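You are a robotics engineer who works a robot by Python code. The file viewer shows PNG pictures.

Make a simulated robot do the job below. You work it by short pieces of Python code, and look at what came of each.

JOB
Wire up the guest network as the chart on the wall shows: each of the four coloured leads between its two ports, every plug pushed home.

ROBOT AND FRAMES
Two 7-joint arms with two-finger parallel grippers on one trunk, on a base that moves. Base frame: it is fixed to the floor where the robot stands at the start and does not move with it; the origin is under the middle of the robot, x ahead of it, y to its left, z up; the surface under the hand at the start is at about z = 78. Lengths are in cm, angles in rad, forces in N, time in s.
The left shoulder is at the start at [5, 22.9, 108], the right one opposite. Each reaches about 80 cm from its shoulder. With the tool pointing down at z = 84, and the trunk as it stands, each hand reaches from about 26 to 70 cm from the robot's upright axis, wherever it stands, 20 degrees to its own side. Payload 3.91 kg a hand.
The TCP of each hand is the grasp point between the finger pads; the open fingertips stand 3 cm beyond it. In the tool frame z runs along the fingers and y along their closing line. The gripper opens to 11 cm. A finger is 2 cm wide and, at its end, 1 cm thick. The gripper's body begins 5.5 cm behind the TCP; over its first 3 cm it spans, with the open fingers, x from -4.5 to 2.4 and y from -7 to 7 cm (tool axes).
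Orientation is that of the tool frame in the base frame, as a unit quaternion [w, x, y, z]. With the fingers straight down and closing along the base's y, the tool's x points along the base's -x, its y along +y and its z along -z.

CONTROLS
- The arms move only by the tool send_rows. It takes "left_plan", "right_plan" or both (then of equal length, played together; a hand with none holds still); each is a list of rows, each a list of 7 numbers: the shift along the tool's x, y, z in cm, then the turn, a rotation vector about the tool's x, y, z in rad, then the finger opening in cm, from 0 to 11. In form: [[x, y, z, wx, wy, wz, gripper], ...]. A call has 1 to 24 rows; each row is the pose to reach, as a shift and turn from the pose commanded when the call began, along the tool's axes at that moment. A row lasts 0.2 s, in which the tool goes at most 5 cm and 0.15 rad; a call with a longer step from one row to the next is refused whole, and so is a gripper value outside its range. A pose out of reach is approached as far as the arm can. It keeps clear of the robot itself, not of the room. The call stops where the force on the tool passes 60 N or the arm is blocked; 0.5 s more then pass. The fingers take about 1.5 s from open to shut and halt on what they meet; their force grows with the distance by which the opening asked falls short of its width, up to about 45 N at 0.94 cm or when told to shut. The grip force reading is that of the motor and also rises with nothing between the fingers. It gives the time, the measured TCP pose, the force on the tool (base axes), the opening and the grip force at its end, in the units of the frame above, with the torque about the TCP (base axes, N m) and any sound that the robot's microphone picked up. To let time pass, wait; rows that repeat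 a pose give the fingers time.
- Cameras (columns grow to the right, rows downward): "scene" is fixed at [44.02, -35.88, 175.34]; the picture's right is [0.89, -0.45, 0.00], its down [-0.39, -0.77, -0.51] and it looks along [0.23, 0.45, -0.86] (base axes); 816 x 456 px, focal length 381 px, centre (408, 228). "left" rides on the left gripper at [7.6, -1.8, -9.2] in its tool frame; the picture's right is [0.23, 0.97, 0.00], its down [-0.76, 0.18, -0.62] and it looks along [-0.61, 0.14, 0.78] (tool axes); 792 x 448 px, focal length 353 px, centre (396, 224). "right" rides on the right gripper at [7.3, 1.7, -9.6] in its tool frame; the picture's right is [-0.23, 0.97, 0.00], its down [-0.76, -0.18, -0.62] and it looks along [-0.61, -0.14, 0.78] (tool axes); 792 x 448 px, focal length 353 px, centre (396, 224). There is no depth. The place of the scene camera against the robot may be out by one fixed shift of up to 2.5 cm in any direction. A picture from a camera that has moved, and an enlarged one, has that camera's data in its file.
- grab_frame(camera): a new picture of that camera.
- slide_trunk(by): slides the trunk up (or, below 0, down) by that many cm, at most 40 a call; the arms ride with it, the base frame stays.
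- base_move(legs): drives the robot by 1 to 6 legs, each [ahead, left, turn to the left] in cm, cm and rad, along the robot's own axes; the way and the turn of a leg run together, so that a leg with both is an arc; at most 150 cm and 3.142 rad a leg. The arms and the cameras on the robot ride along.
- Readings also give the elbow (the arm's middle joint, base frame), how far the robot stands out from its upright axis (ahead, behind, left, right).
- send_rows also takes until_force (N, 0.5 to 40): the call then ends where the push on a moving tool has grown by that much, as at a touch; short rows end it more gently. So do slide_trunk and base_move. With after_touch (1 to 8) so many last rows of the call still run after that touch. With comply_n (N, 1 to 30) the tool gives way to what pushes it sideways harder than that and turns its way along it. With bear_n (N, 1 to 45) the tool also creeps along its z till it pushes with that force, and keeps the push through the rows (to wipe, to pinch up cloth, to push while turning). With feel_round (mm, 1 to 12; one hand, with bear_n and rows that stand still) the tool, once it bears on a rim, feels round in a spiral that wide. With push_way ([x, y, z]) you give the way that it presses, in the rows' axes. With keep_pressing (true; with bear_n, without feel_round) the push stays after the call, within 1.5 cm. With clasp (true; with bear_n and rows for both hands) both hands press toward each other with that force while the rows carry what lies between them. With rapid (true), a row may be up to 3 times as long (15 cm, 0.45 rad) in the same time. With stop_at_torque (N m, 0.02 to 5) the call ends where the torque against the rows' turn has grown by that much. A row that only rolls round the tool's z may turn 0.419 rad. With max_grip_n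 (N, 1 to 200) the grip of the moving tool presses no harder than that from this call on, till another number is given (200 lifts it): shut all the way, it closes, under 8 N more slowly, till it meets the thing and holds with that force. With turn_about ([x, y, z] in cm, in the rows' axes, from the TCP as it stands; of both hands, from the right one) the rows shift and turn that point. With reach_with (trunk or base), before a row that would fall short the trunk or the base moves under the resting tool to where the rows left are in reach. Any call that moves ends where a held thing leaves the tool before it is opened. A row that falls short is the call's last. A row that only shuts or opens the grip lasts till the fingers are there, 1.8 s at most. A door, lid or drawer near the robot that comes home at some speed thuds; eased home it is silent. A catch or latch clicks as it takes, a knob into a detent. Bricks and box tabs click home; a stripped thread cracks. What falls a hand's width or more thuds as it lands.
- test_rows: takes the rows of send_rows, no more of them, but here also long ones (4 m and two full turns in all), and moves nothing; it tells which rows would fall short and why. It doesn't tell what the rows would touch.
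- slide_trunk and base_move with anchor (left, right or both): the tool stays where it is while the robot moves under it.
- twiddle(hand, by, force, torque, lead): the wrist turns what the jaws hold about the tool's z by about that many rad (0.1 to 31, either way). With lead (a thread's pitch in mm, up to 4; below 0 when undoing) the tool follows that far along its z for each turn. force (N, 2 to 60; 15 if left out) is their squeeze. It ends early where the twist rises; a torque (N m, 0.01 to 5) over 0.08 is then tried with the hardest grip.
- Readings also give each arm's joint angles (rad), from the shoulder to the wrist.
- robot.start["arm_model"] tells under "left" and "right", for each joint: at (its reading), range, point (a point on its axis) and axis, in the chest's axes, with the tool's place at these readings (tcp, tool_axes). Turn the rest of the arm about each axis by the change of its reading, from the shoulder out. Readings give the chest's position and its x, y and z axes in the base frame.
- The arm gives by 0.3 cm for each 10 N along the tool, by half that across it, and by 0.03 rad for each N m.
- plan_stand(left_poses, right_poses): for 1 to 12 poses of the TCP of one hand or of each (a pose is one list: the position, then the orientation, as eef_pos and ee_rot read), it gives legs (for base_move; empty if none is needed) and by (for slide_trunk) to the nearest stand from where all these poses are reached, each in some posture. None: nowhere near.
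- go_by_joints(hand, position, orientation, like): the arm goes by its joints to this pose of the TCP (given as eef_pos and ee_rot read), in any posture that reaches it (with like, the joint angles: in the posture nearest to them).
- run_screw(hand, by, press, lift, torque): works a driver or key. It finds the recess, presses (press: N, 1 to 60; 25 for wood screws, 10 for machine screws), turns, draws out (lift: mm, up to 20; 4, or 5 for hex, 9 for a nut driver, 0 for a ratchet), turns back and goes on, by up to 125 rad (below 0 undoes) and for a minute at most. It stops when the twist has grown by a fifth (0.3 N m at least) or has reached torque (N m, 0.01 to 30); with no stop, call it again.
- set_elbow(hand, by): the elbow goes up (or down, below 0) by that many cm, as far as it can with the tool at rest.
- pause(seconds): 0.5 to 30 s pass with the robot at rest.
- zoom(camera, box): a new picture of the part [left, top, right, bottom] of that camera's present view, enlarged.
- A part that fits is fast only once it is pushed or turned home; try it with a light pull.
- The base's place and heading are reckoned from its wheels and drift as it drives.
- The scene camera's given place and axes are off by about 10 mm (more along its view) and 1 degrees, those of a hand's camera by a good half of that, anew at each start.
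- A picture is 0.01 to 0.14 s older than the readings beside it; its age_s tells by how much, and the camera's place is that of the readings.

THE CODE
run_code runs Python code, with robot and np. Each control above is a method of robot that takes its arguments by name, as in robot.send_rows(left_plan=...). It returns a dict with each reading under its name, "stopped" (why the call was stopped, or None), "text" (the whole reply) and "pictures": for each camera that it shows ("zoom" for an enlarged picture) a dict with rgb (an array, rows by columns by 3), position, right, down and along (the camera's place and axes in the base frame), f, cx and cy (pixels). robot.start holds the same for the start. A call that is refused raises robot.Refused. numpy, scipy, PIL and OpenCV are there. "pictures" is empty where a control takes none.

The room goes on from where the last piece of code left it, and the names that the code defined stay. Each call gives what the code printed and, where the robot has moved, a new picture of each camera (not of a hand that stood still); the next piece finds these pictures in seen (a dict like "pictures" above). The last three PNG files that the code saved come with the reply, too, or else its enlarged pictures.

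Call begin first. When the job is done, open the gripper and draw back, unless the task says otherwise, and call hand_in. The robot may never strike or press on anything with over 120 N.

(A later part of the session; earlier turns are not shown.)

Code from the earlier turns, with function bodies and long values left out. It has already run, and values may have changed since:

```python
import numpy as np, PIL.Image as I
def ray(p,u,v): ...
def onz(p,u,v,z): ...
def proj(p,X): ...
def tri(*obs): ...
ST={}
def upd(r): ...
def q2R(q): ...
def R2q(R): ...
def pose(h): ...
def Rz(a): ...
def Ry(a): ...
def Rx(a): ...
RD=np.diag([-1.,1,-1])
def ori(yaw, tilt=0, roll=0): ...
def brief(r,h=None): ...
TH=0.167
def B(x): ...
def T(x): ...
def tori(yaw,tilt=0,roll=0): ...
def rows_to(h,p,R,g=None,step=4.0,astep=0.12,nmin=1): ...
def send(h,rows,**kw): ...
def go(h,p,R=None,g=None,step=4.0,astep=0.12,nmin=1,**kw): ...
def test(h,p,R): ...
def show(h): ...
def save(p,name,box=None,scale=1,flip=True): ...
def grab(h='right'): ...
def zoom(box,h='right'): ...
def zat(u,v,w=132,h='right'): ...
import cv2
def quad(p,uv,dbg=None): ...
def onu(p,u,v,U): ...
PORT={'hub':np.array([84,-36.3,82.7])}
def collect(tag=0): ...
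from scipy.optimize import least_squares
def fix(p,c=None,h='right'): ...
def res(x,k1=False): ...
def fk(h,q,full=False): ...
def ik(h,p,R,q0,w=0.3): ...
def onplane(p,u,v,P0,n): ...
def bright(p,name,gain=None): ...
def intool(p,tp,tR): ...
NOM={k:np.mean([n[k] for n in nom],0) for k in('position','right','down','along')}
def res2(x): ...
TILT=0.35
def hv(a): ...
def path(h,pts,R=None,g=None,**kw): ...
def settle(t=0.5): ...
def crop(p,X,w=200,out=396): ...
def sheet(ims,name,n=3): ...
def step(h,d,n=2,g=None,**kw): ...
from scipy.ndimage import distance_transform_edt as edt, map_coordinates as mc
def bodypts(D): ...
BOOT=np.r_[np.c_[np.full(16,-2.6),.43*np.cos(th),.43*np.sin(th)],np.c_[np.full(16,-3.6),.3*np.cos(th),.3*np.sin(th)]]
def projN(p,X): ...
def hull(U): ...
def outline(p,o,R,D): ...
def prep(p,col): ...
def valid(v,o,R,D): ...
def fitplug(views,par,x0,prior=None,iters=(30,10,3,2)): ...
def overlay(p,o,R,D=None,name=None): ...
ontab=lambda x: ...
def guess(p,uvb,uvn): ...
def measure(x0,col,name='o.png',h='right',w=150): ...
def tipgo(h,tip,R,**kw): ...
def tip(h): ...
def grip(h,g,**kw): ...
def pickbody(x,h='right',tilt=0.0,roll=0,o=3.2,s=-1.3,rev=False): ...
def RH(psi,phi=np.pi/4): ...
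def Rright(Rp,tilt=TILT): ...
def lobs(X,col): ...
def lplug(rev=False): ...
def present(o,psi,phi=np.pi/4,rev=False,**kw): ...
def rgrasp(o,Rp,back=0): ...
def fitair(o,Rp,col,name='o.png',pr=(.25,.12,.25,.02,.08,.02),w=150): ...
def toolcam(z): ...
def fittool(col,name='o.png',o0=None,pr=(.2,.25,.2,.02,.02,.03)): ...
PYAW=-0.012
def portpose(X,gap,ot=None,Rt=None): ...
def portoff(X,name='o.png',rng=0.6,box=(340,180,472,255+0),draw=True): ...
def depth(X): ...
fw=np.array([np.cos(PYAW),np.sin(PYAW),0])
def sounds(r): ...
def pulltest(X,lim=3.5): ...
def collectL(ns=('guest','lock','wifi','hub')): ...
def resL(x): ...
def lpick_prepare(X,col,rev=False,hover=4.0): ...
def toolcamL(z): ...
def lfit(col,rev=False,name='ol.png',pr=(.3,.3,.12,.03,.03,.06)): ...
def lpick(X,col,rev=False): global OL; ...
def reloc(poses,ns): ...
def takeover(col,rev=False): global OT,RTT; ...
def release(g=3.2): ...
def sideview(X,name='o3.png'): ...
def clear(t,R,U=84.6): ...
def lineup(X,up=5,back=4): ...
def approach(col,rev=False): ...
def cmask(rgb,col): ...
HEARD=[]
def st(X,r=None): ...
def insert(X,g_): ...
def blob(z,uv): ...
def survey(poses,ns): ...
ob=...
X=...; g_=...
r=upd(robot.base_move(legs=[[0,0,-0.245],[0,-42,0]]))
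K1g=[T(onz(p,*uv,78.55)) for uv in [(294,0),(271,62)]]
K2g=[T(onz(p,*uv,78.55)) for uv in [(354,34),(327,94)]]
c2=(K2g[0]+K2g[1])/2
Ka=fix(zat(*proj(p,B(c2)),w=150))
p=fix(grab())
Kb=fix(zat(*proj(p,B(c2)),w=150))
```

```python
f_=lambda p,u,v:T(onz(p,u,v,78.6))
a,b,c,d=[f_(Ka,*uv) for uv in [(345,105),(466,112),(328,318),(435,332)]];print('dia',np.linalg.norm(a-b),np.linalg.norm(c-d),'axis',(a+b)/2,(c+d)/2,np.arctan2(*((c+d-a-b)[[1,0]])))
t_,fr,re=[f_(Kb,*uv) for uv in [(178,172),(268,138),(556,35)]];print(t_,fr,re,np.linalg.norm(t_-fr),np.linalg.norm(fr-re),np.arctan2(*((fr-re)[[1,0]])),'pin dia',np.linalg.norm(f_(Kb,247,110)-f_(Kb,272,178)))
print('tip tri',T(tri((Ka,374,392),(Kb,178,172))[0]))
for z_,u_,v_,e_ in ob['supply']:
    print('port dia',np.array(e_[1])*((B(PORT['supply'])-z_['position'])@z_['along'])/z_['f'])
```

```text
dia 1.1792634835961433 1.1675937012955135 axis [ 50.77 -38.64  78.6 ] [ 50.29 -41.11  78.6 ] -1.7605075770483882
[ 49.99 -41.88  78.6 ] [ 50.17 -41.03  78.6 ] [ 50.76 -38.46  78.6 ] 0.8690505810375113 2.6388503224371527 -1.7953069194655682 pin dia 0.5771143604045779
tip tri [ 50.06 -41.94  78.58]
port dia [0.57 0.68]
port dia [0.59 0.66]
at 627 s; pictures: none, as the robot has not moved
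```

```python
go('right',B([56,-42,94]),tori(-0.8,0.2),g=3.0)
r=upd(robot.base_move(legs=[[0,10,0]]));print(r['stopped'],T([*ST['robot x, y, heading'][:2],0]),ST['robot x, y, heading'][2])
ang=np.linspace(0,2*np.pi,24,endpoint=False)
ring=lambda x,r:np.c_[np.full(24,x),r*np.cos(ang),r*np.sin(ang)]
KB=np.r_[ring(0,.52),ring(-.07,.59),ring(-2.53,.59),ring(-2.6,.52)];KN=np.r_[ring(0,.275),ring(.75,.275),ring(.9,.14)]
def kover(p,o,R,name):
    a=p['rgb'].astype(float);a=np.clip(255*(a*(220/np.percentile(a,99))/255)**0.7,0,255).astype(np.uint8).copy()
    for M,c in[(KB,(255,0,0)),(BOOT,(255,0,255)),(KN,(0,255,255))]: cv2.polylines(a,[np.round(hull(projN(p,M@R.T+o))-.5).astype(np.int32)],True,c,1)
    if name: I.fromarray(a).save(name)
    return a
def kfit(z,par,x0,prior):
    a=cv2.GaussianBlur(z['rgb'],(0,0),1.0).astype(float)+1;r,g,b=a[...,0],a[...,1],a[...,2]
    m=(b/r>0.8)&(b/r<1.16)&(a.max(2)<0.55*np.percentile(r,80))
    m=cv2.morphologyEx(cv2.morphologyEx(m.astype(np.uint8),cv2.MORPH_CLOSE,np.ones((7,7),np.uint8)),cv2.MORPH_OPEN,np.ones((5,5),np.uint8))>0
    sdf=edt(~m)-edt(m);x=np.array(x0,float);x0=x.copy()
    def out(x):
        o,R=par(x)[:2];H=hull(projN(z,KB@R.T+o)).astype(float);c=H.mean(0);an=np.linspace(-np.pi,np.pi,120,endpoint=False);d=np.c_[np.cos(an),np.sin(an)]
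        E=np.roll(H,-1,0)-H;N=np.c_[E[:,1],-E[:,0]];N/=np.linalg.norm(N,axis=1)[:,None]+1e-12;k=((H-c)*N).sum(1);N*=np.sign(k)[:,None];k=abs(k)
        dn=d@N.T;return c+d*np.where(dn>1e-6,k/np.maximum(dn,1e-6),1e9).min(1)[:,None]
    for fs in(40,12,4,2):
        o,R=par(x)[:2];O=out(x);hb=hull(projN(z,BOOT@R.T+o))
        ok=np.array([3<q[0]<789 and 3<q[1]<z['rgb'].shape[0]-3 and cv2.pointPolygonTest(hb,(float(q[0]),float(q[1])),True)<-6 for q in O])
        f=lambda x:np.r_[(lambda O:mc(sdf,[O[:,1],O[:,0]],order=1,mode='nearest'))(out(x)[ok]-.5),3*(x-x0)/prior]
        J=lambda x:np.array([(f(x+e*2e-3)-f(x-e*2e-3))/4e-3 for e in np.eye(len(x))]).T
        r_=least_squares(f,x,jac=J,loss='soft_l1',f_scale=fs,max_nfev=25);x=r_.x
    return x,float(np.median(abs(r_.fun)))
ktab=lambda x:(B([x[0],x[1],78.59]),Rz(x[2]+TH))
def kmeasure(x0,name='o1.png',w=170):
    p=fix(grab());o,R=ktab(x0);z=fix(zat(*proj(p,o-1.2*R[:,0]),w=w));x,e=kfit(z,ktab,x0,np.array([1,1,.3]));kover(z,*ktab(x),name);print('barrel',x.round(3).tolist(),round(e,2));return x
def kgrasp(x):
    hd,sd=hv(x[2]);return np.r_[x[:2],78.52]-1.42*hd,tori(x[2],TILT)
K2=np.array([50.22,-41.05,-1.78]);t,R=kgrasp(K2);print(test('right',B(t)-3*R[:,2],R))
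tipgo('right',t-T(R[:,2])*7,R,step=3);tipgo('right',t-T(R[:,2])*2.5,R,step=2);settle();show('right')
K2=kmeasure(K2)
```

```text
None [20.34  2.25  0.  ] 0.175
every row is in reach
right T [ 50.83 -37.8   83.64] F [-0.43 -0.13  0.4 ] Tq [ 0.02  0.03 -0.01] open 3.02 gf 0.0 q [1.602, 1.421, -2.046, 2.208, 1.134, -1.518, 2.649] elb [ 32.33 -51.21 112.71] t 634.5
barrel [50.141, -41.283, -1.805] 15.74
at 635 s; pictures: scene, right, left, o1.png
```

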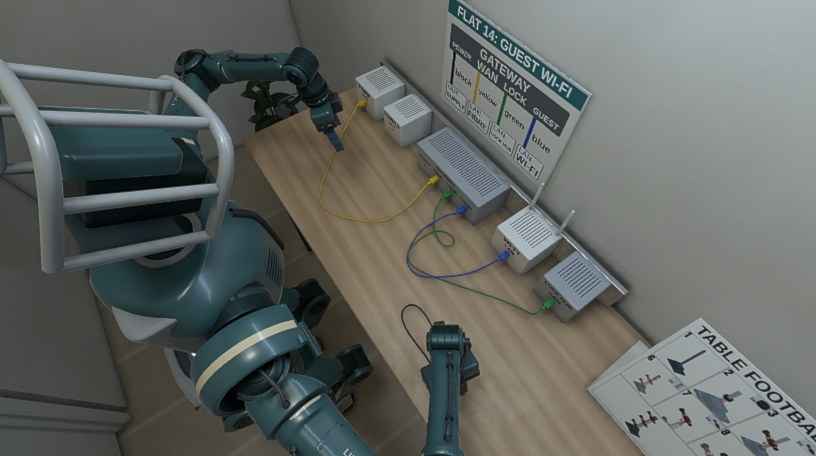

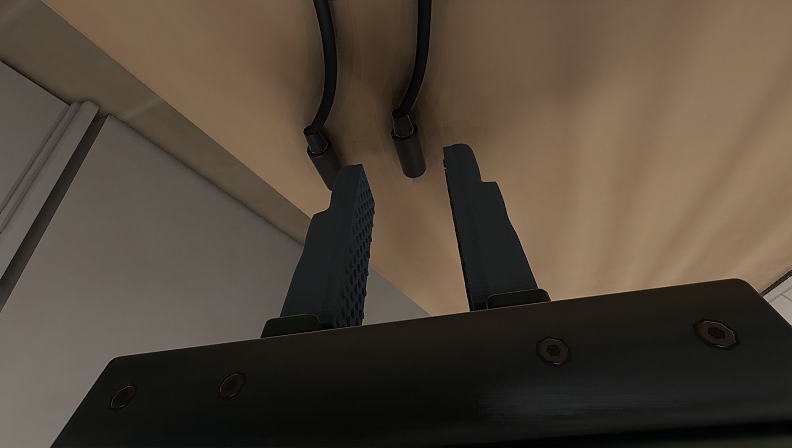

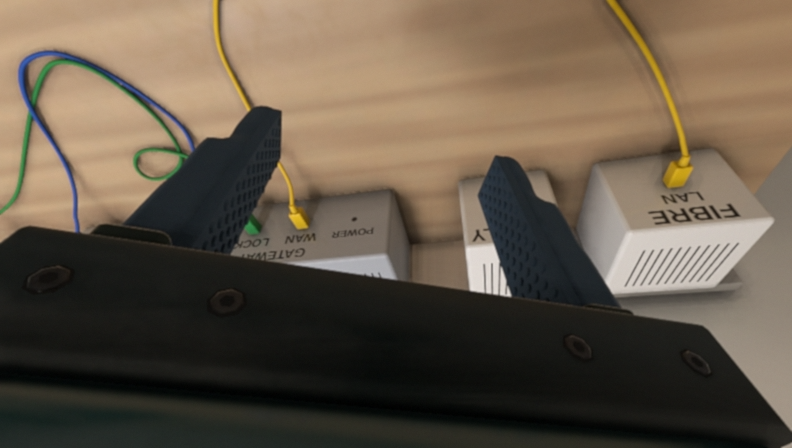

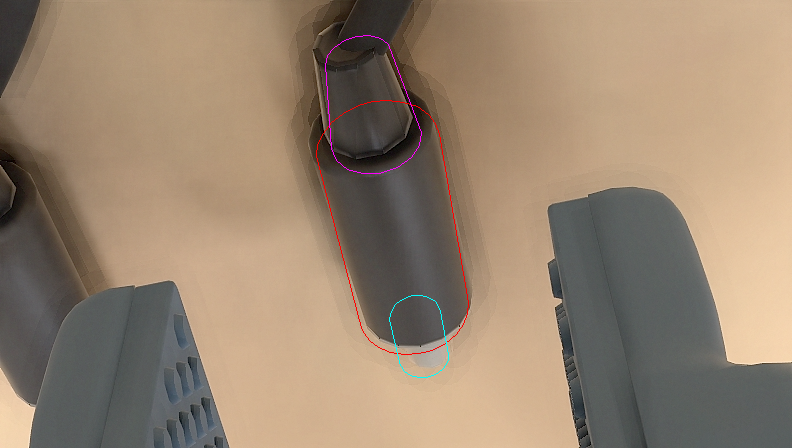

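```python
def kfit(z,par,x0,prior,clip=30):
    g=np.log(cv2.GaussianBlur(z['rgb'][...,0].astype(np.float32),(0,0),1.5)+6)
    x=np.array(x0,float);x0=x.copy()
    def out(x):
        o,R=par(x)[:2];H=hull(projN(z,KB@R.T+o)).astype(float);c=H.mean(0);an=np.linspace(-np.pi,np.pi,120,endpoint=False);d=np.c_[np.cos(an),np.sin(an)]
        E=np.roll(H,-1,0)-H;N=np.c_[E[:,1],-E[:,0]];N/=np.linalg.norm(N,axis=1)[:,None]+1e-12;k=((H-c)*N).sum(1);N*=np.sign(k)[:,None];k=abs(k)
        dn=d@N.T;tt=np.where(dn>1e-6,k/np.maximum(dn,1e-6),1e9);return c+d*tt.min(1)[:,None],N[tt.argmin(1)]
    for w,fs in((clip,8),(16,4),(9,2),(7,2)):
        o,R=par(x)[:2];O,N=out(x);hb=hull(projN(z,BOOT@R.T+o))
        ok=np.array([8<q[0]<784 and 8<q[1]<z['rgb'].shape[0]-8 and cv2.pointPolygonTest(hb,(float(q[0]),float(q[1])),True)<-10 for q in O])
        s_=np.arange(-w,w+.1,.5);P=O[:,None]+s_[None,:,None]*N[:,None]-.5;pr=mc(g,[P[...,1],P[...,0]],order=1,mode='nearest');dd=np.gradient(pr,axis=1)
        j=dd.argmax(1);E=O+s_[j][:,None]*N;ok&=dd.max(1)>0.02
        f=lambda x:np.r_[((out(x)[0]-E)*N).sum(1)[ok],3*(x-x0)/prior]
        J=lambda x:np.array([(f(x+e*2e-3)-f(x-e*2e-3))/4e-3 for e in np.eye(len(x))]).T
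        r_=least_squares(f,x,jac=J,loss='soft_l1',f_scale=fs,max_nfev=25);x=r_.x
    return x,float(np.median(abs(r_.fun)))
K2=kmeasure(K2)
```

```text
barrel [50.225, -41.15, -1.771] 2.01
at 635 s; pictures: o1.png
```

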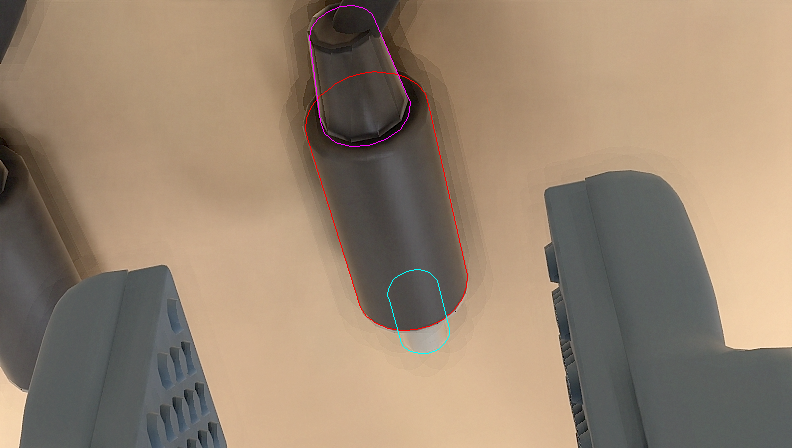

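```python
KT=0.15
RKT=(Ry(-KT)@RD).T      # barrel axes in the tool frame
def kgrasp(x):
    hd,sd=hv(x[2]);return np.r_[x[:2],78.27]-1.4*hd,tori(x[2],KT)
OK0=np.array([0,0,3.])+RKT@[1.4,0,0.32]
def ktool(o0,name='o2.png',pr=(.3,.3,.1,.05,.03),clip=30):
    z=toolcam(zoom([322,118,492,214+20]));par=lambda x:(o0+RKT@x[:3],RKT@Rz(x[3])@Ry(x[4]))
    x,e=kfit(z,par,np.zeros(5),np.array(pr)/2,clip);kover(z,*par(x),name);print('barrel in tool: fwd,left,up,yaw,pitch',x.round(3).tolist(),round(e,2));return x,par(x)
def kdown(K):
    t,R=kgrasp(K);tipgo('right',t+[0,0,2],R,step=1.5);r=tipgo('right',t+[0,0,.3],R,step=.5,until_force=4)
    r=step('right',[0,0,-0.8],10,until_force=2.5);print(tip('right'),t)
    step('right',[0,0,0.06],1);settle();print(tip('right'),T(ST['right_force']))
    return ktool(OK0)
x,(ok_,Rk_)=kdown(K2);show('right')
```

```text
STOPPED: stopped in row 6 (right hand): the force on the tool changed by as much as was asked; the commanded pose now lies on the row's line, as far along as the tool got
[ 50.65 -39.75  78.14] [ 50.5  -39.78  78.27]
[ 50.53 -39.7   78.27] [-0.51 -0.62  0.2 ]
barrel in tool: fwd,left,up,yaw,pitch [0.014, -0.156, -0.01, -0.02, 0.005] 1.44
right T [ 50.65 -39.28  81.24] F [-0.51 -0.62  0.2 ] Tq [ 0.03 -0.01  0.01] open 3.02 gf 0.0 q [1.559, 1.538, -2.04, 2.124, 1.208, -1.285, 2.454] elb [ 28.69 -51.8  112.42] t 639.0
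at 639 s; pictures: scene, right, o2.png
```

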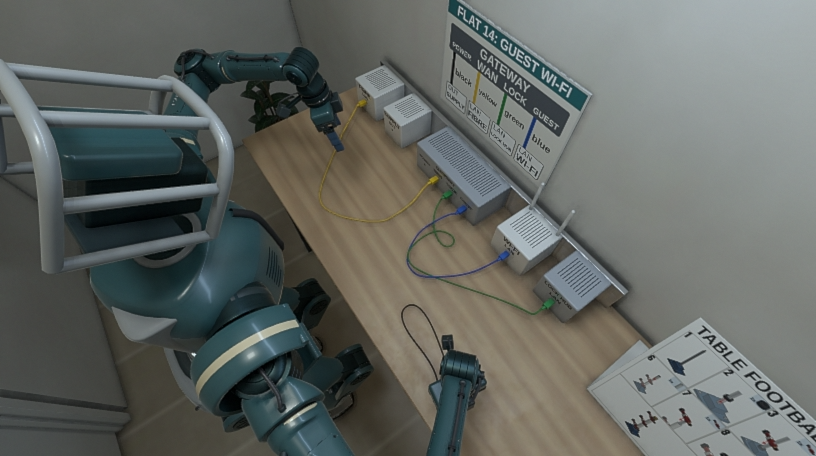

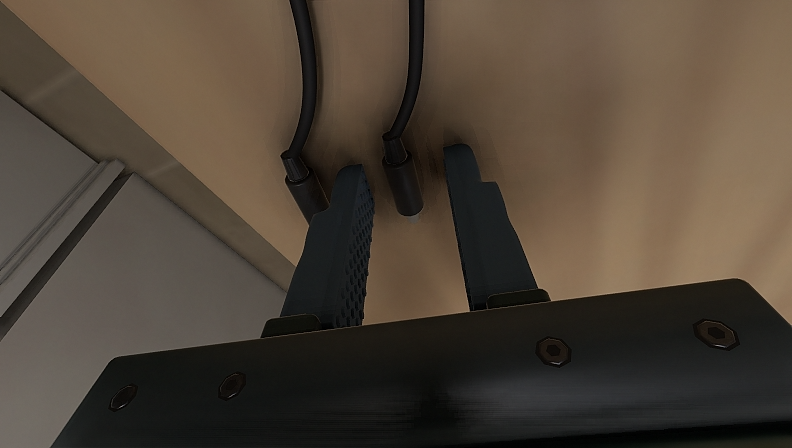

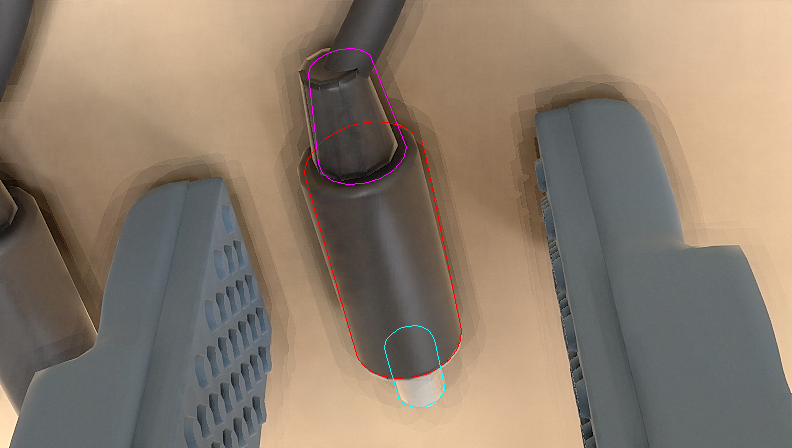

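```python
send('right',[[0,-0.17,0,0,0,0,3.0]]*2)
grip('right',0);step('right',[0,0,3],3);settle();show('right')
Zk=toolcam(zoom([322,118,492,234]));kover(Zk,OK0,RKT,'o1.png')
go('right',B([56,-36,92]),tori(-1.3,KT),step=2,astep=.1);settle()
Zk=toolcam(zoom([322,118,492,234]));kover(Zk,OK0,RKT,'o2.png')
```

```text
right open 1.05 gf 45.0
right T [ 50.48 -39.22  84.3 ] F [0.61 0.61 0.6 ] Tq [ 0.    0.01 -0.01] open 1.05 gf 45.0 q [1.599, 1.587, -1.972, 2.175, 1.257, -1.382, 2.426] elb [ 27.08 -51.8  112.42] t 641.8
at 644 s; pictures: scene, right, o1.png, o2.png
```

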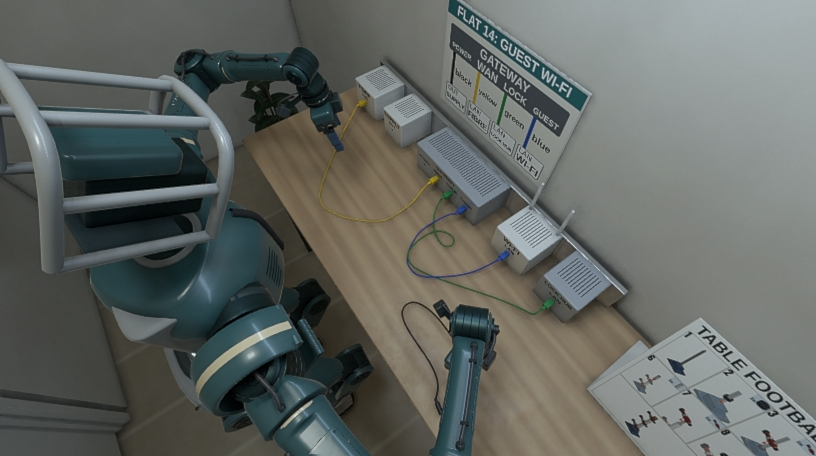

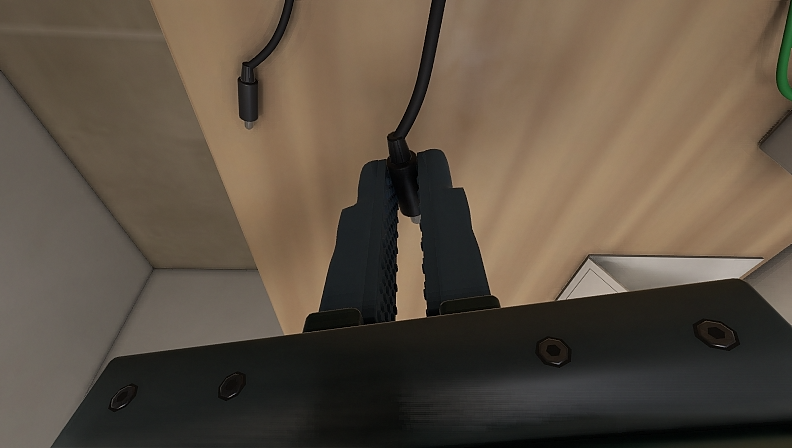

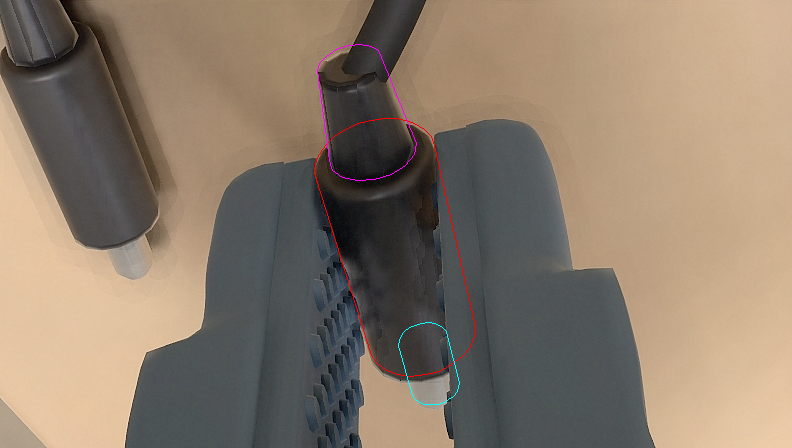

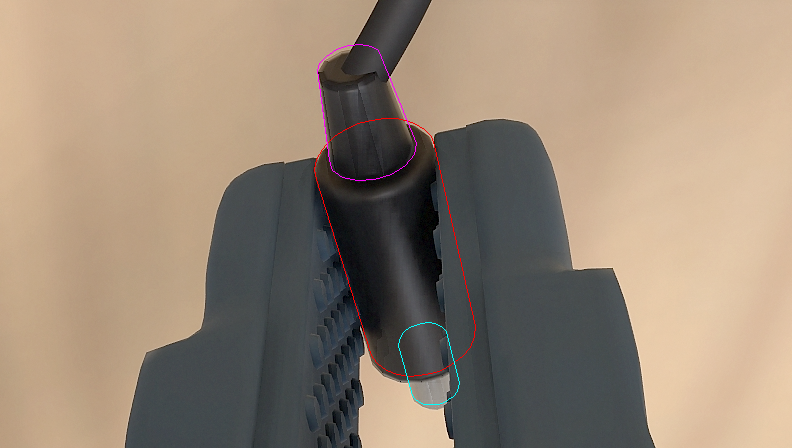

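```python
go('right',B([60,-32,102]),tori(-1.1,KT),step=2,astep=.1)
go('right',B([60,-16,112]),tori(-0.7,0.3),step=2,astep=.1);show('right')
robot.zoom(camera='scene',box=[330,240,560,456])
```

```text
right T [ 59.95 -16.2  112.04] F [ 0.36  0.34 -0.2 ] Tq [ 0.03 -0.    0.  ] open 1.05 gf 45.5 q [2.135, 0.768, -1.625, 2.033, 1.806, -1.803, 1.944] elb [ 45.94 -40.63 125.61] t 648.2
at 649 s; pictures: scene, right, 1000_zoom.png
```

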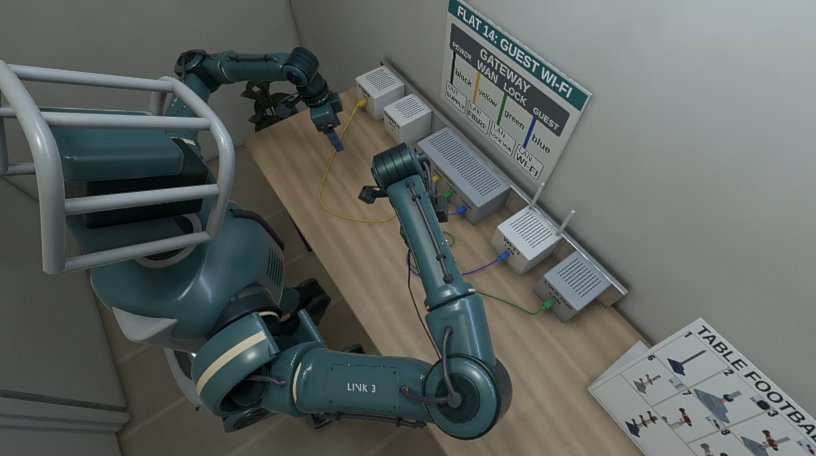

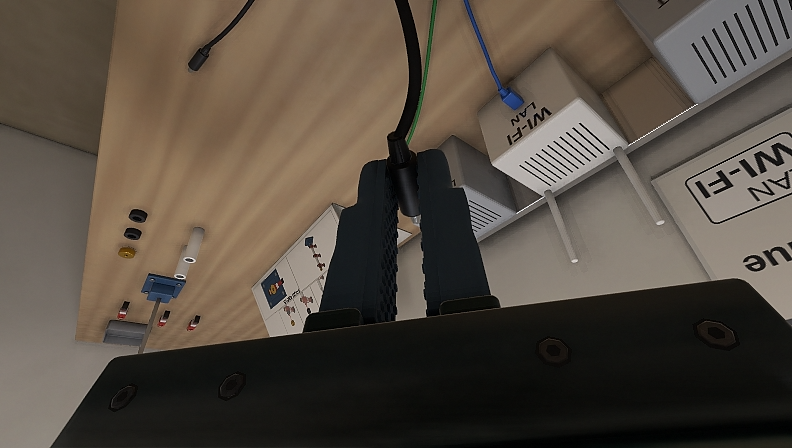

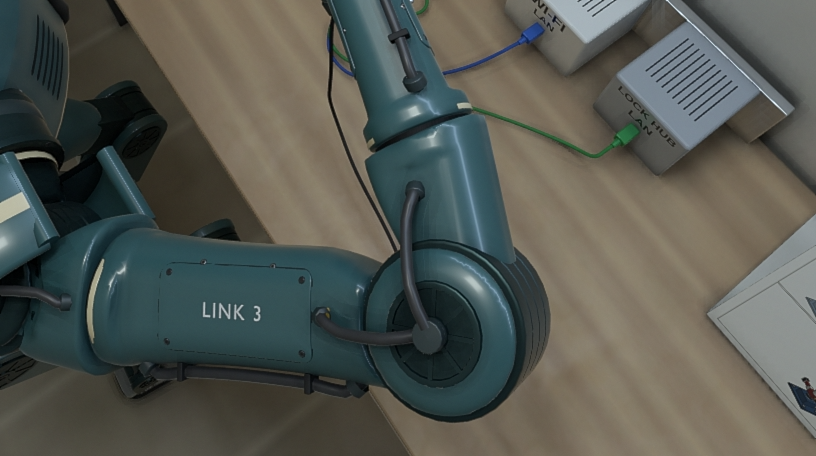

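```python
go('right',B([55,-12,112]),tori(-0.7,0.3),step=2)
go('left',B([58,28,104]),tori(-0.9,0.0),g=11)
r=upd(robot.base_move(legs=[[0,34,0]],until_force=5));print(r['stopped'],sounds(r),T([*ST['robot x, y, heading'][:2],0]),ST['robot x, y, heading'][2]);show('right');show('left')
robot.zoom(camera='scene',box=[280,150,500,350])
```

```text
None [] [19.99 35.86  0.  ] 0.177
right T [ 54.73  21.72 111.99] F [-0.1   0.02  0.  ] Tq [-0.03  0.    0.  ] open 1.06 gf 44.8 q [2.164, 0.665, -1.574, 2.14, 1.913, -1.798, 2.164] elb [ 46.77  -4.31 127.53] t 660.3
left T [ 57.64  61.81 103.96] F [ 0.18  0.48 -0.4 ] Tq [ 0.01 -0.03  0.02] open 11.0 gf 0.1 q [1.545, 1.065, -1.194, 2.08, 1.74, -1.883, 0.131] elb [ 41.08  85.31 113.36] t 660.3
at 660 s; pictures: scene, right, left, 1005_zoom.png
```

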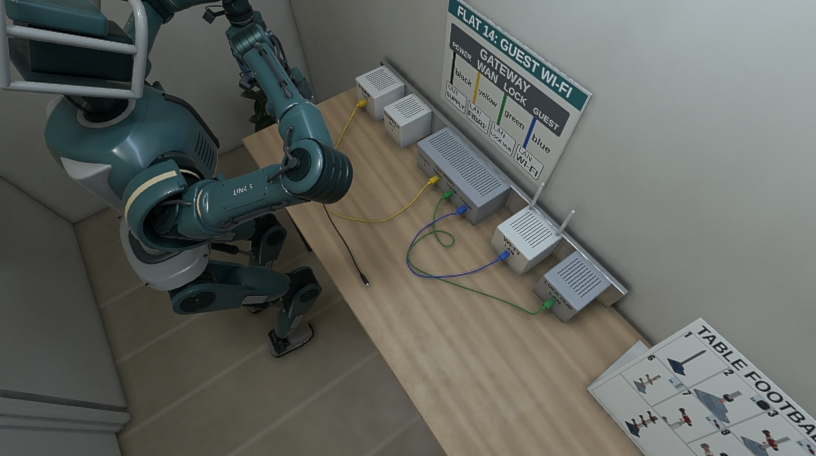

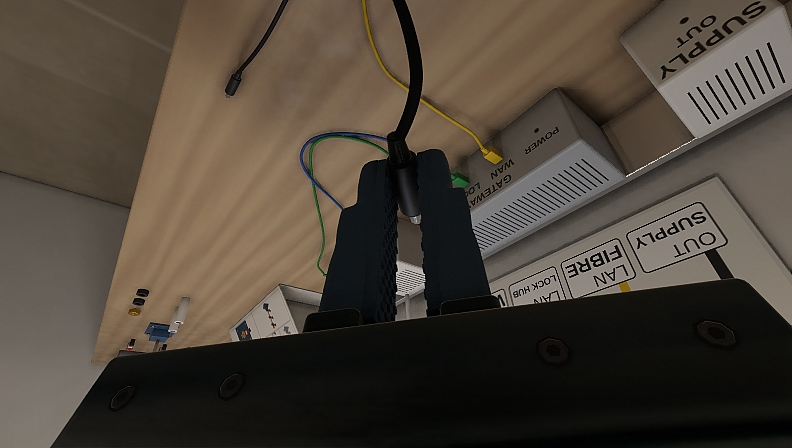

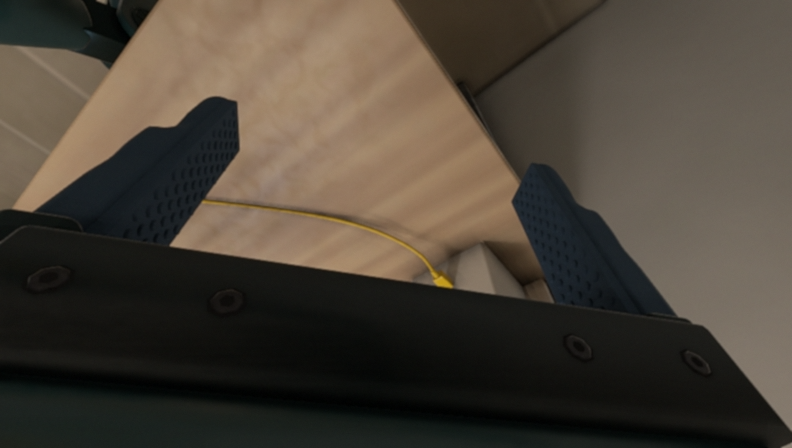

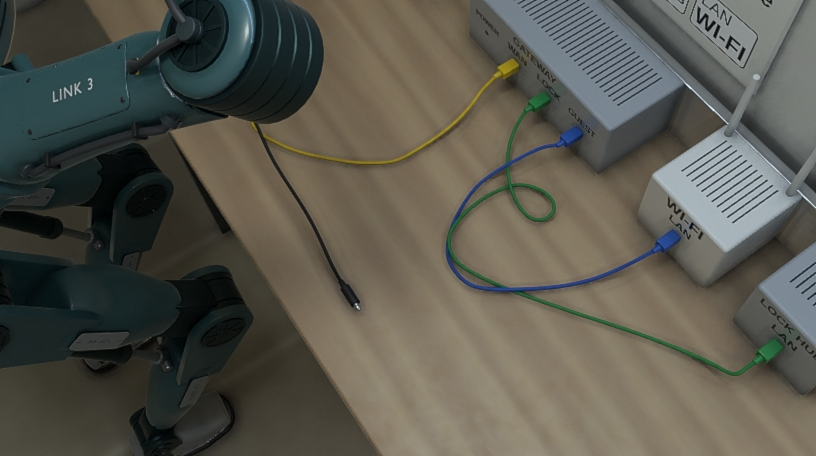

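```python
go('right',B([57,33,112]),tori(-0.5,0.3),step=2,astep=.1)
go('right',B([68,33,102]),tori(-0.1,0.3),step=2,astep=.1)
fmC=np.zeros((448,792),np.uint8)
cv2.fillPoly(fmC,[np.array([(380,0),(440,0),(450,148),(472,190),(505,300),(740,278),(792,320),(792,448),(0,448),(110,358),(300,320),(338,210),(360,160)])],1);fmC=cv2.dilate(fmC,np.ones((25,25),np.uint8))
def survey(poses,ns,g=None,mask=None):
    ob={n:[] for n in ns}
    for u,v,z,yaw,tilt in poses:
        go('right',B([u,v,z]),tori(yaw,tilt),g=g,step=2.5,astep=.1);settle();p=fix(grab())
        for n in ns:
            X=B(PORT[n])
            if (X-p['position'])@p['along']<5: continue
            uu,vv=proj(p,X)
            if not(20<uu<772 and 20<vv<428) or mask[int(vv),int(uu)]: continue
            zz=fix(zat(uu,vv));q=blob(zz,proj(zz,X))
            if q is not None and np.linalg.norm(q[0]-proj(zz,X))<170: ob[n].append((zz,*q[0],q[1]))
    out={}
    for n in ns:
        if len(ob[n])>=2:
            X,e=tri(*[o[:3] for o in ob[n]]);out[n]=T(X);print(n,len(ob[n]),T(X),'was',PORT[n],(np.array(e)/6).round(1).tolist())
        else: print(n,len(ob[n]))
    return out
sv=survey([(73,29,88,-0.3,0.4),(75,25,87,0.0,0.4),(75,21,87,0.1,0.4),(75,12,88,0.0,0.4),(75,26,87,0.2,0.3),(76,36,87,0.2,0.35)],('supply','power'),mask=fmC)
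```

```text
supply 4 [83.74 33.6  82.87] was [84.13 33.3  82.9 ] [[-1.0, -0.8], [1.2, -1.8], [-0.4, 0.0], [-0.2, 2.5]]
power 3 [83.94 16.11 82.63] was [84.2 16.1 82.8] [[0.2, -2.0], [-0.2, 2.1], [-0.5, 0.1]]
at 675 s; pictures: scene, right, 1028_zoom.png, 1029_zoom.png, 1033_zoom.png
```

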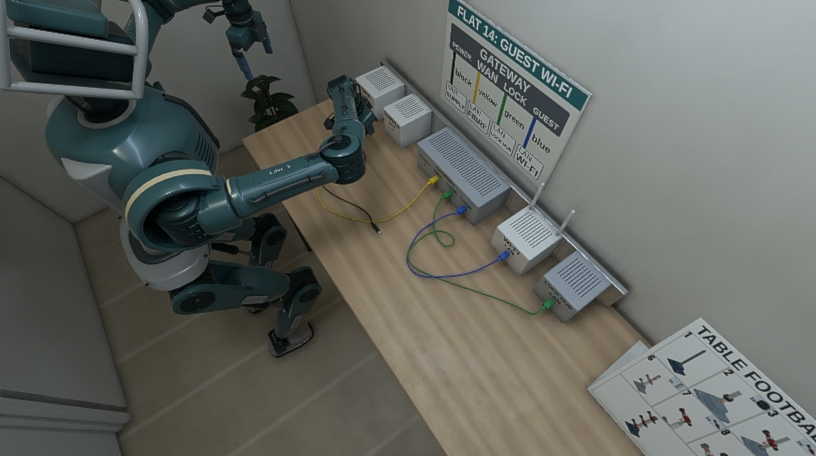

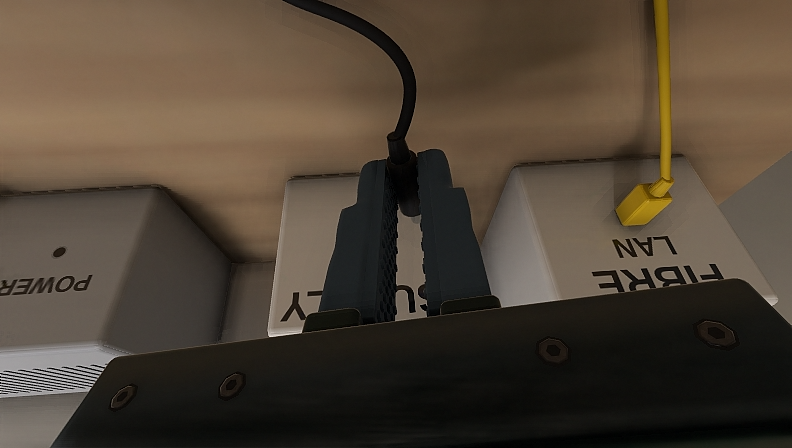

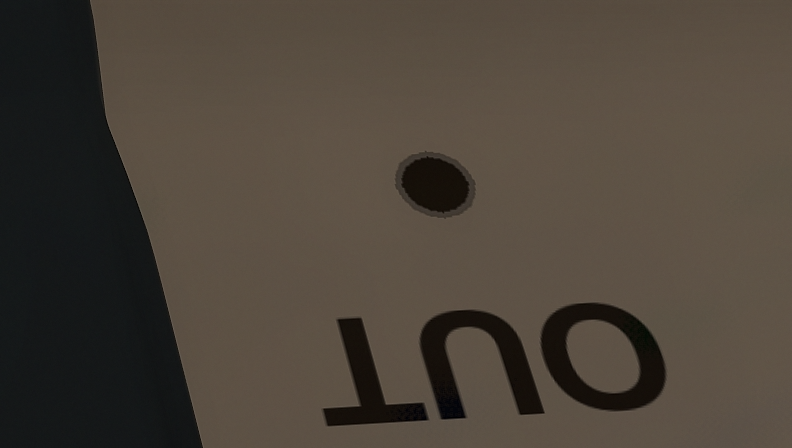

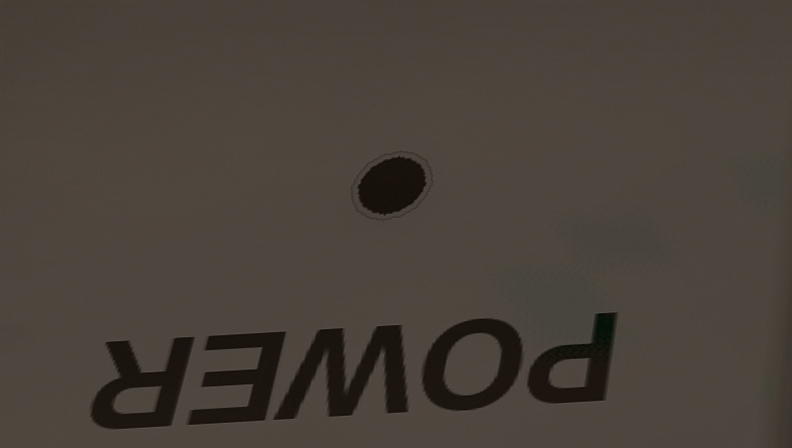

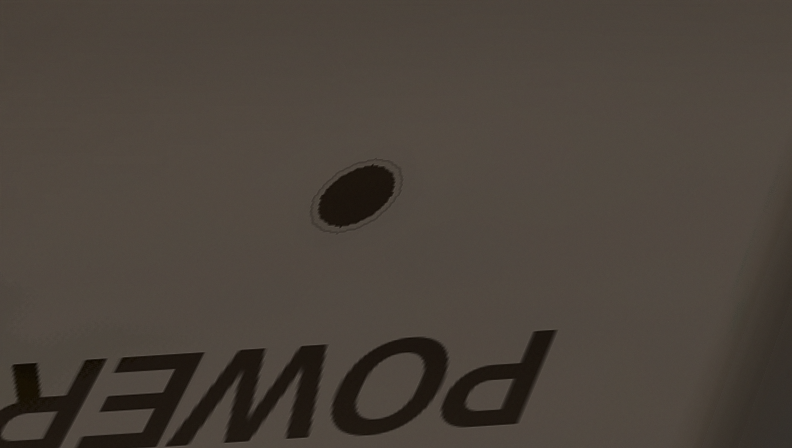

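```python
PORT['supply']=np.array([83.85,33.6,82.82]);PORT['power']=np.array([83.68,16.11,82.8])
OKT=OK0+RKT@[0.05,0,0]
def kpose(X,gap):
    Rp=Rz(TH+PYAW);R=Rp@RKT.T;return B(X)-Rp[:,0]*(gap+.9)-R@OKT,R
def depth(X):
    tp,tR=pose('right');return T(tp+tR@(OKT+RKT[:,0]*.9))-X
def koff(X,name='o1.png',rng=0.6,gap=None):
    tp,tR=pose('right');Rp=Rz(TH+PYAW);f,l,up=(tR.T@Rp).T
    Xt=tR.T@(B(X)-tp);ax=RKT[:,0];tipp=OKT+ax*.9
    if gap is None: gap=((Xt-tipp)@f)/(ax@f)
    C=tipp+ax*gap;u,v=proj(fix(dict(NOM,f=352.8,cx=396,cy=224)),C)
    z=toolcam(zat(u,v,w=132));rgb=z['rgb'].astype(np.float32);g=cv2.GaussianBlur(rgb[...,0],(0,0),1.2);bl=cv2.GaussianBlur(rgb[...,2],(0,0),1.2)
    an=np.linspace(0,2*np.pi,40,endpoint=False);nn=np.c_[np.cos(an),np.sin(an)]
    def sc(a,b):
        o=[]
        for rr in(.36,.29):
            q=nn*rr+[a,b];U=projN(z,C+q[:,:1]*l+q[:,1:]*up)-.5;o.append((mc(g,[U[:,1],U[:,0]],order=1,mode='nearest'),mc(bl,[U[:,1],U[:,0]],order=1,mode='nearest')))
        return (np.sqrt(np.clip(o[0][0]-o[1][0],0,20))*(o[1][1]<o[1][0]*.85)).sum()
    G=np.arange(-rng,rng+.001,.025);M=np.array([[sc(a,b) for b in G] for a in G]);i,j=np.unravel_index(M.argmax(),M.shape)
    G2=np.arange(-.06,.061,.01);M2=np.array([[sc(G[i]+a,G[j]+b) for b in G2] for a in G2]);w=np.clip(M2-.9*M2.max(),0,None)
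    a=G[i]+(w.sum(1)@G2)/w.sum();b=G[j]+(w.sum(0)@G2)/w.sum()
    im=kover(z,OKT,RKT,None)
    for (aa,bb,rr),c in[((a,b,.325),(0,255,0)),((0,0,.275),(255,255,255))]:
        q=nn*rr+[aa,bb];cv2.polylines(im,[np.round(projN(z,C+q[:,:1]*l+q[:,1:]*up)-.5).astype(np.int32)],True,c,1)
    I.fromarray(im).save(name)
    print('gap %.2f port left %.2f up %.2f score %.0f | by pose: left %.2f up %.2f'%(gap,a,b,M2.max(),(Xt-C)@l,(Xt-C)@up));return gap,a,b
X=PORT['supply'];print(test('right',*kpose(X,-1.4)))
P,R=kpose(X,3);go('right',P,R,step=1.5);P,R=kpose(X+[0,.25,0],1.0);go('right',P,R,step=.7)
go('left',B([66,56,96]),tori(-0.9,0.5),g=8);go('left',B([73,52,89]),tori(-1.05,0.62),g=8);settle();show('right')
g_=koff(X)
def leftz(X,name='o3.png'):
    pl=fix(grab('left'),h='left');z=fix(zat(*proj(pl,B(X-[.6,0,0])),w=132,h='left'),h='left');bright(z,name);return z
ZL=leftz(X)
```

```text
every row is in reach
right T [80.12 33.71 85.37] F [-0.08  0.12 -0.4 ] Tq [-0.    0.04  0.01] open 1.06 gf 45.2 q [1.511, 0.065, -1.81, 0.904, 1.553, -1.244, 0.888] elb [ 56.13  13.19 110.63] t 681.0
gap 0.92 port left -0.15 up 0.08 score 115 | by pose: left -0.07 up 0.08
at 681 s; pictures: scene, right, left, o1.png, o3.png
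```

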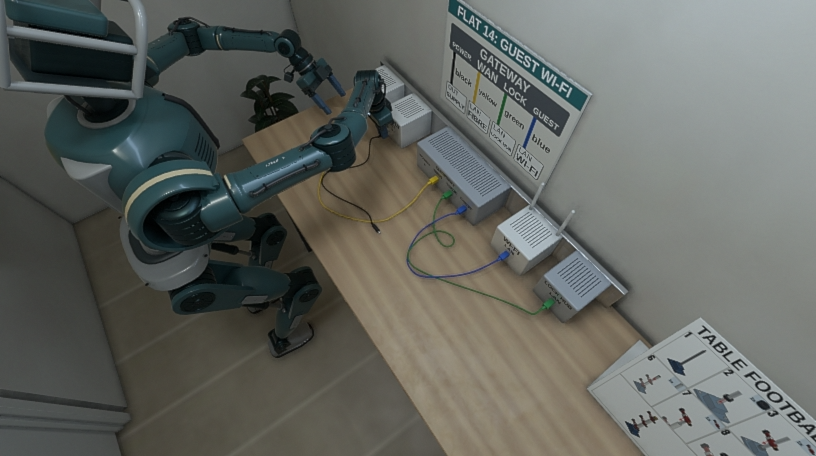

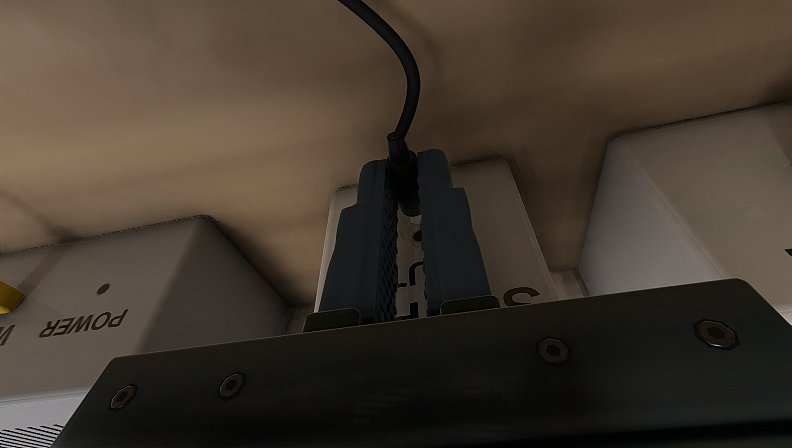

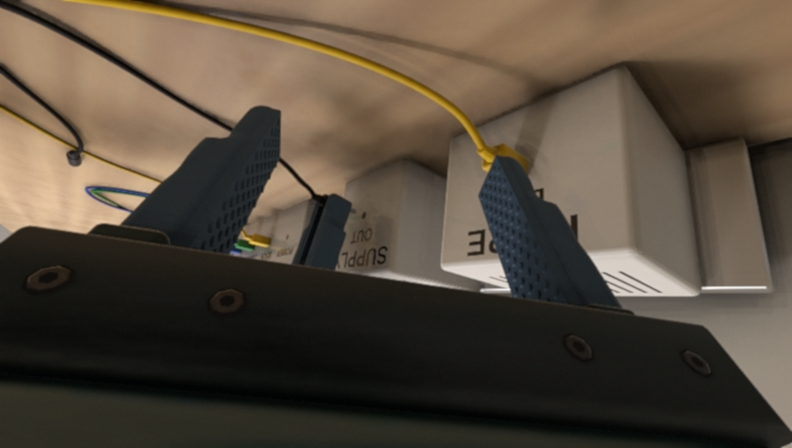

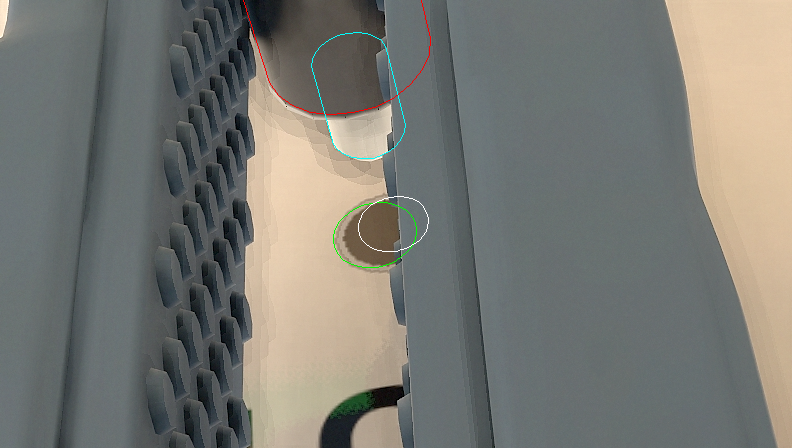

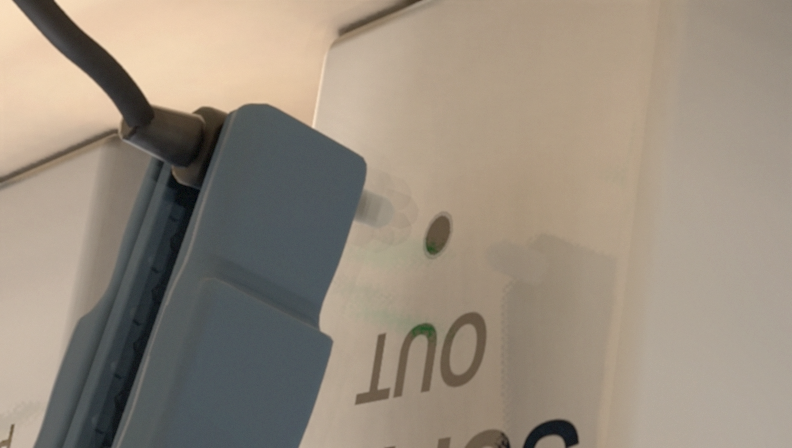

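```python
def leftrel(z,uvp,uvt,X,a):
    Pp=onplane(z,*uvp,X,np.array([0,1.,0]));Pt=onplane(z,*uvt,X-[0,a,0],np.array([0,1.,0]));print('port by left',Pp,'port - tip',Pp-Pt);return Pp-Pt
d=leftrel(ZL,(438,235),(389,211),X,-0.09)
g_=koff(X,gap=float(d[0]))
```

```text
port by left [84.1  33.6  82.75] port - tip [ 1.02 -0.09  0.07]
gap 1.02 port left -0.16 up -0.01 score 114 | by pose: left -0.07 up 0.08
at 681 s; pictures: o1.png
```

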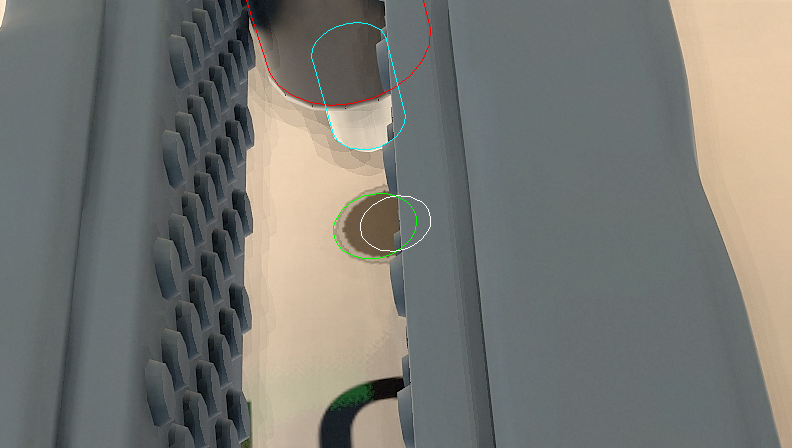

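```python
HEARD.clear()
r=step('right',fw*0.7+[0,-0.1,0.04],4,until_force=4);F=st(X,r)
koff(X,'o1.png',gap=0.32)
r=step('right',fw*0.8,10,until_force=6);F=st(X,r)
bright(zoom([345,165,477,240]),'o2.png');leftz(X)
```

```text
depth [-0.27  0.02 -0.16] F [-0.18  0.74 -0.1 ] []
gap 0.32 port left -0.13 up 0.17 score 122 | by pose: left -0.02 up 0.16
STOPPED: stopped in row 10 (right hand): the force on the tool changed by as much as was asked; the commanded pose now lies on the row's line, as far along as the tool got
depth [ 0.34 -0.05 -0.04] F [-0.15 -0.28 -0.3 ] []
at 686 s; pictures: scene, right, o1.png, o2.png, o3.png
```

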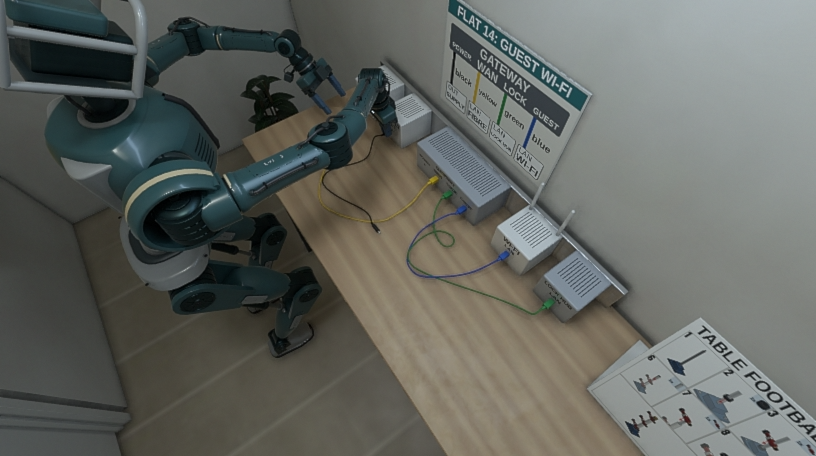

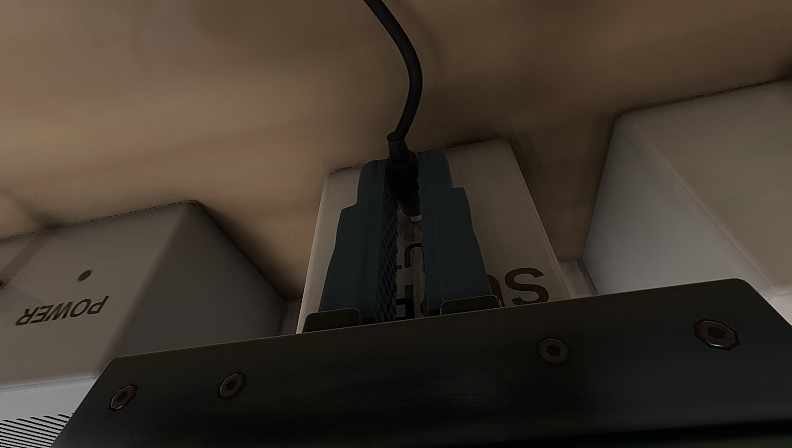

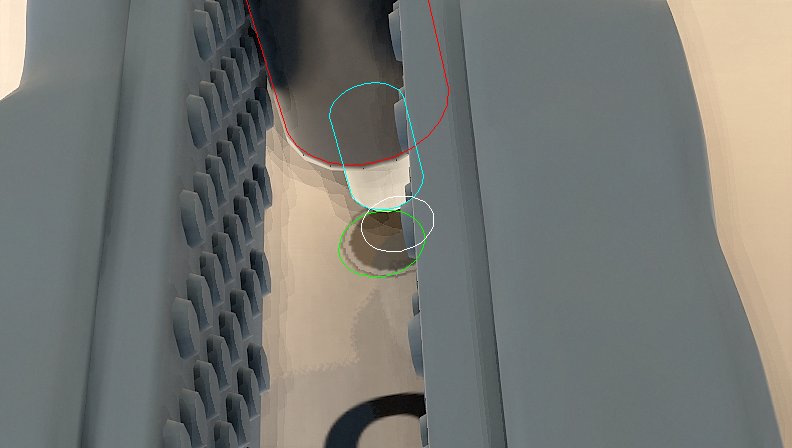

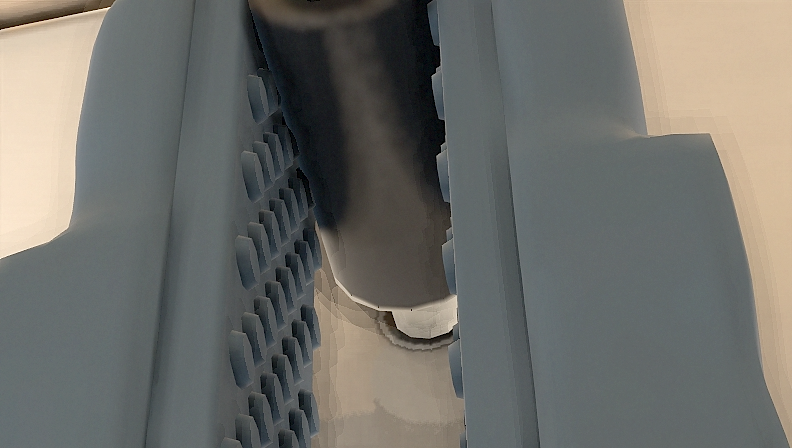

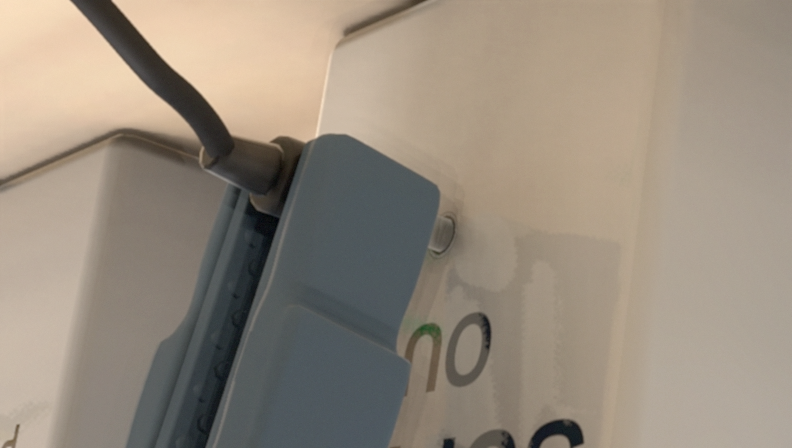

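```python
r=step('right',fw*0.5+[0,-.02,.05],6,until_force=12);F=st(X,r)
if not r['stopped']:
    r=step('right',fw*0.6,6,until_force=float(np.clip(16+F[0],4,16)));F=st(X,r)
bright(zoom([345,165,477,240]),'o2.png');leftz(X)
```

```text
depth [ 0.46  0.03 -0.04] F [-10.41  -4.02   1.8 ] []
STOPPED: stopped in row 6 (right hand): the force on the tool changed by as much as was asked; the commanded pose now lies on the row's line, as far along as the tool got
depth [ 0.98  0.03 -0.  ] F [-2.55 -0.69 -0.5 ] ['heard: snap']
at 691 s; pictures: scene, right, o2.png, o3.png
```

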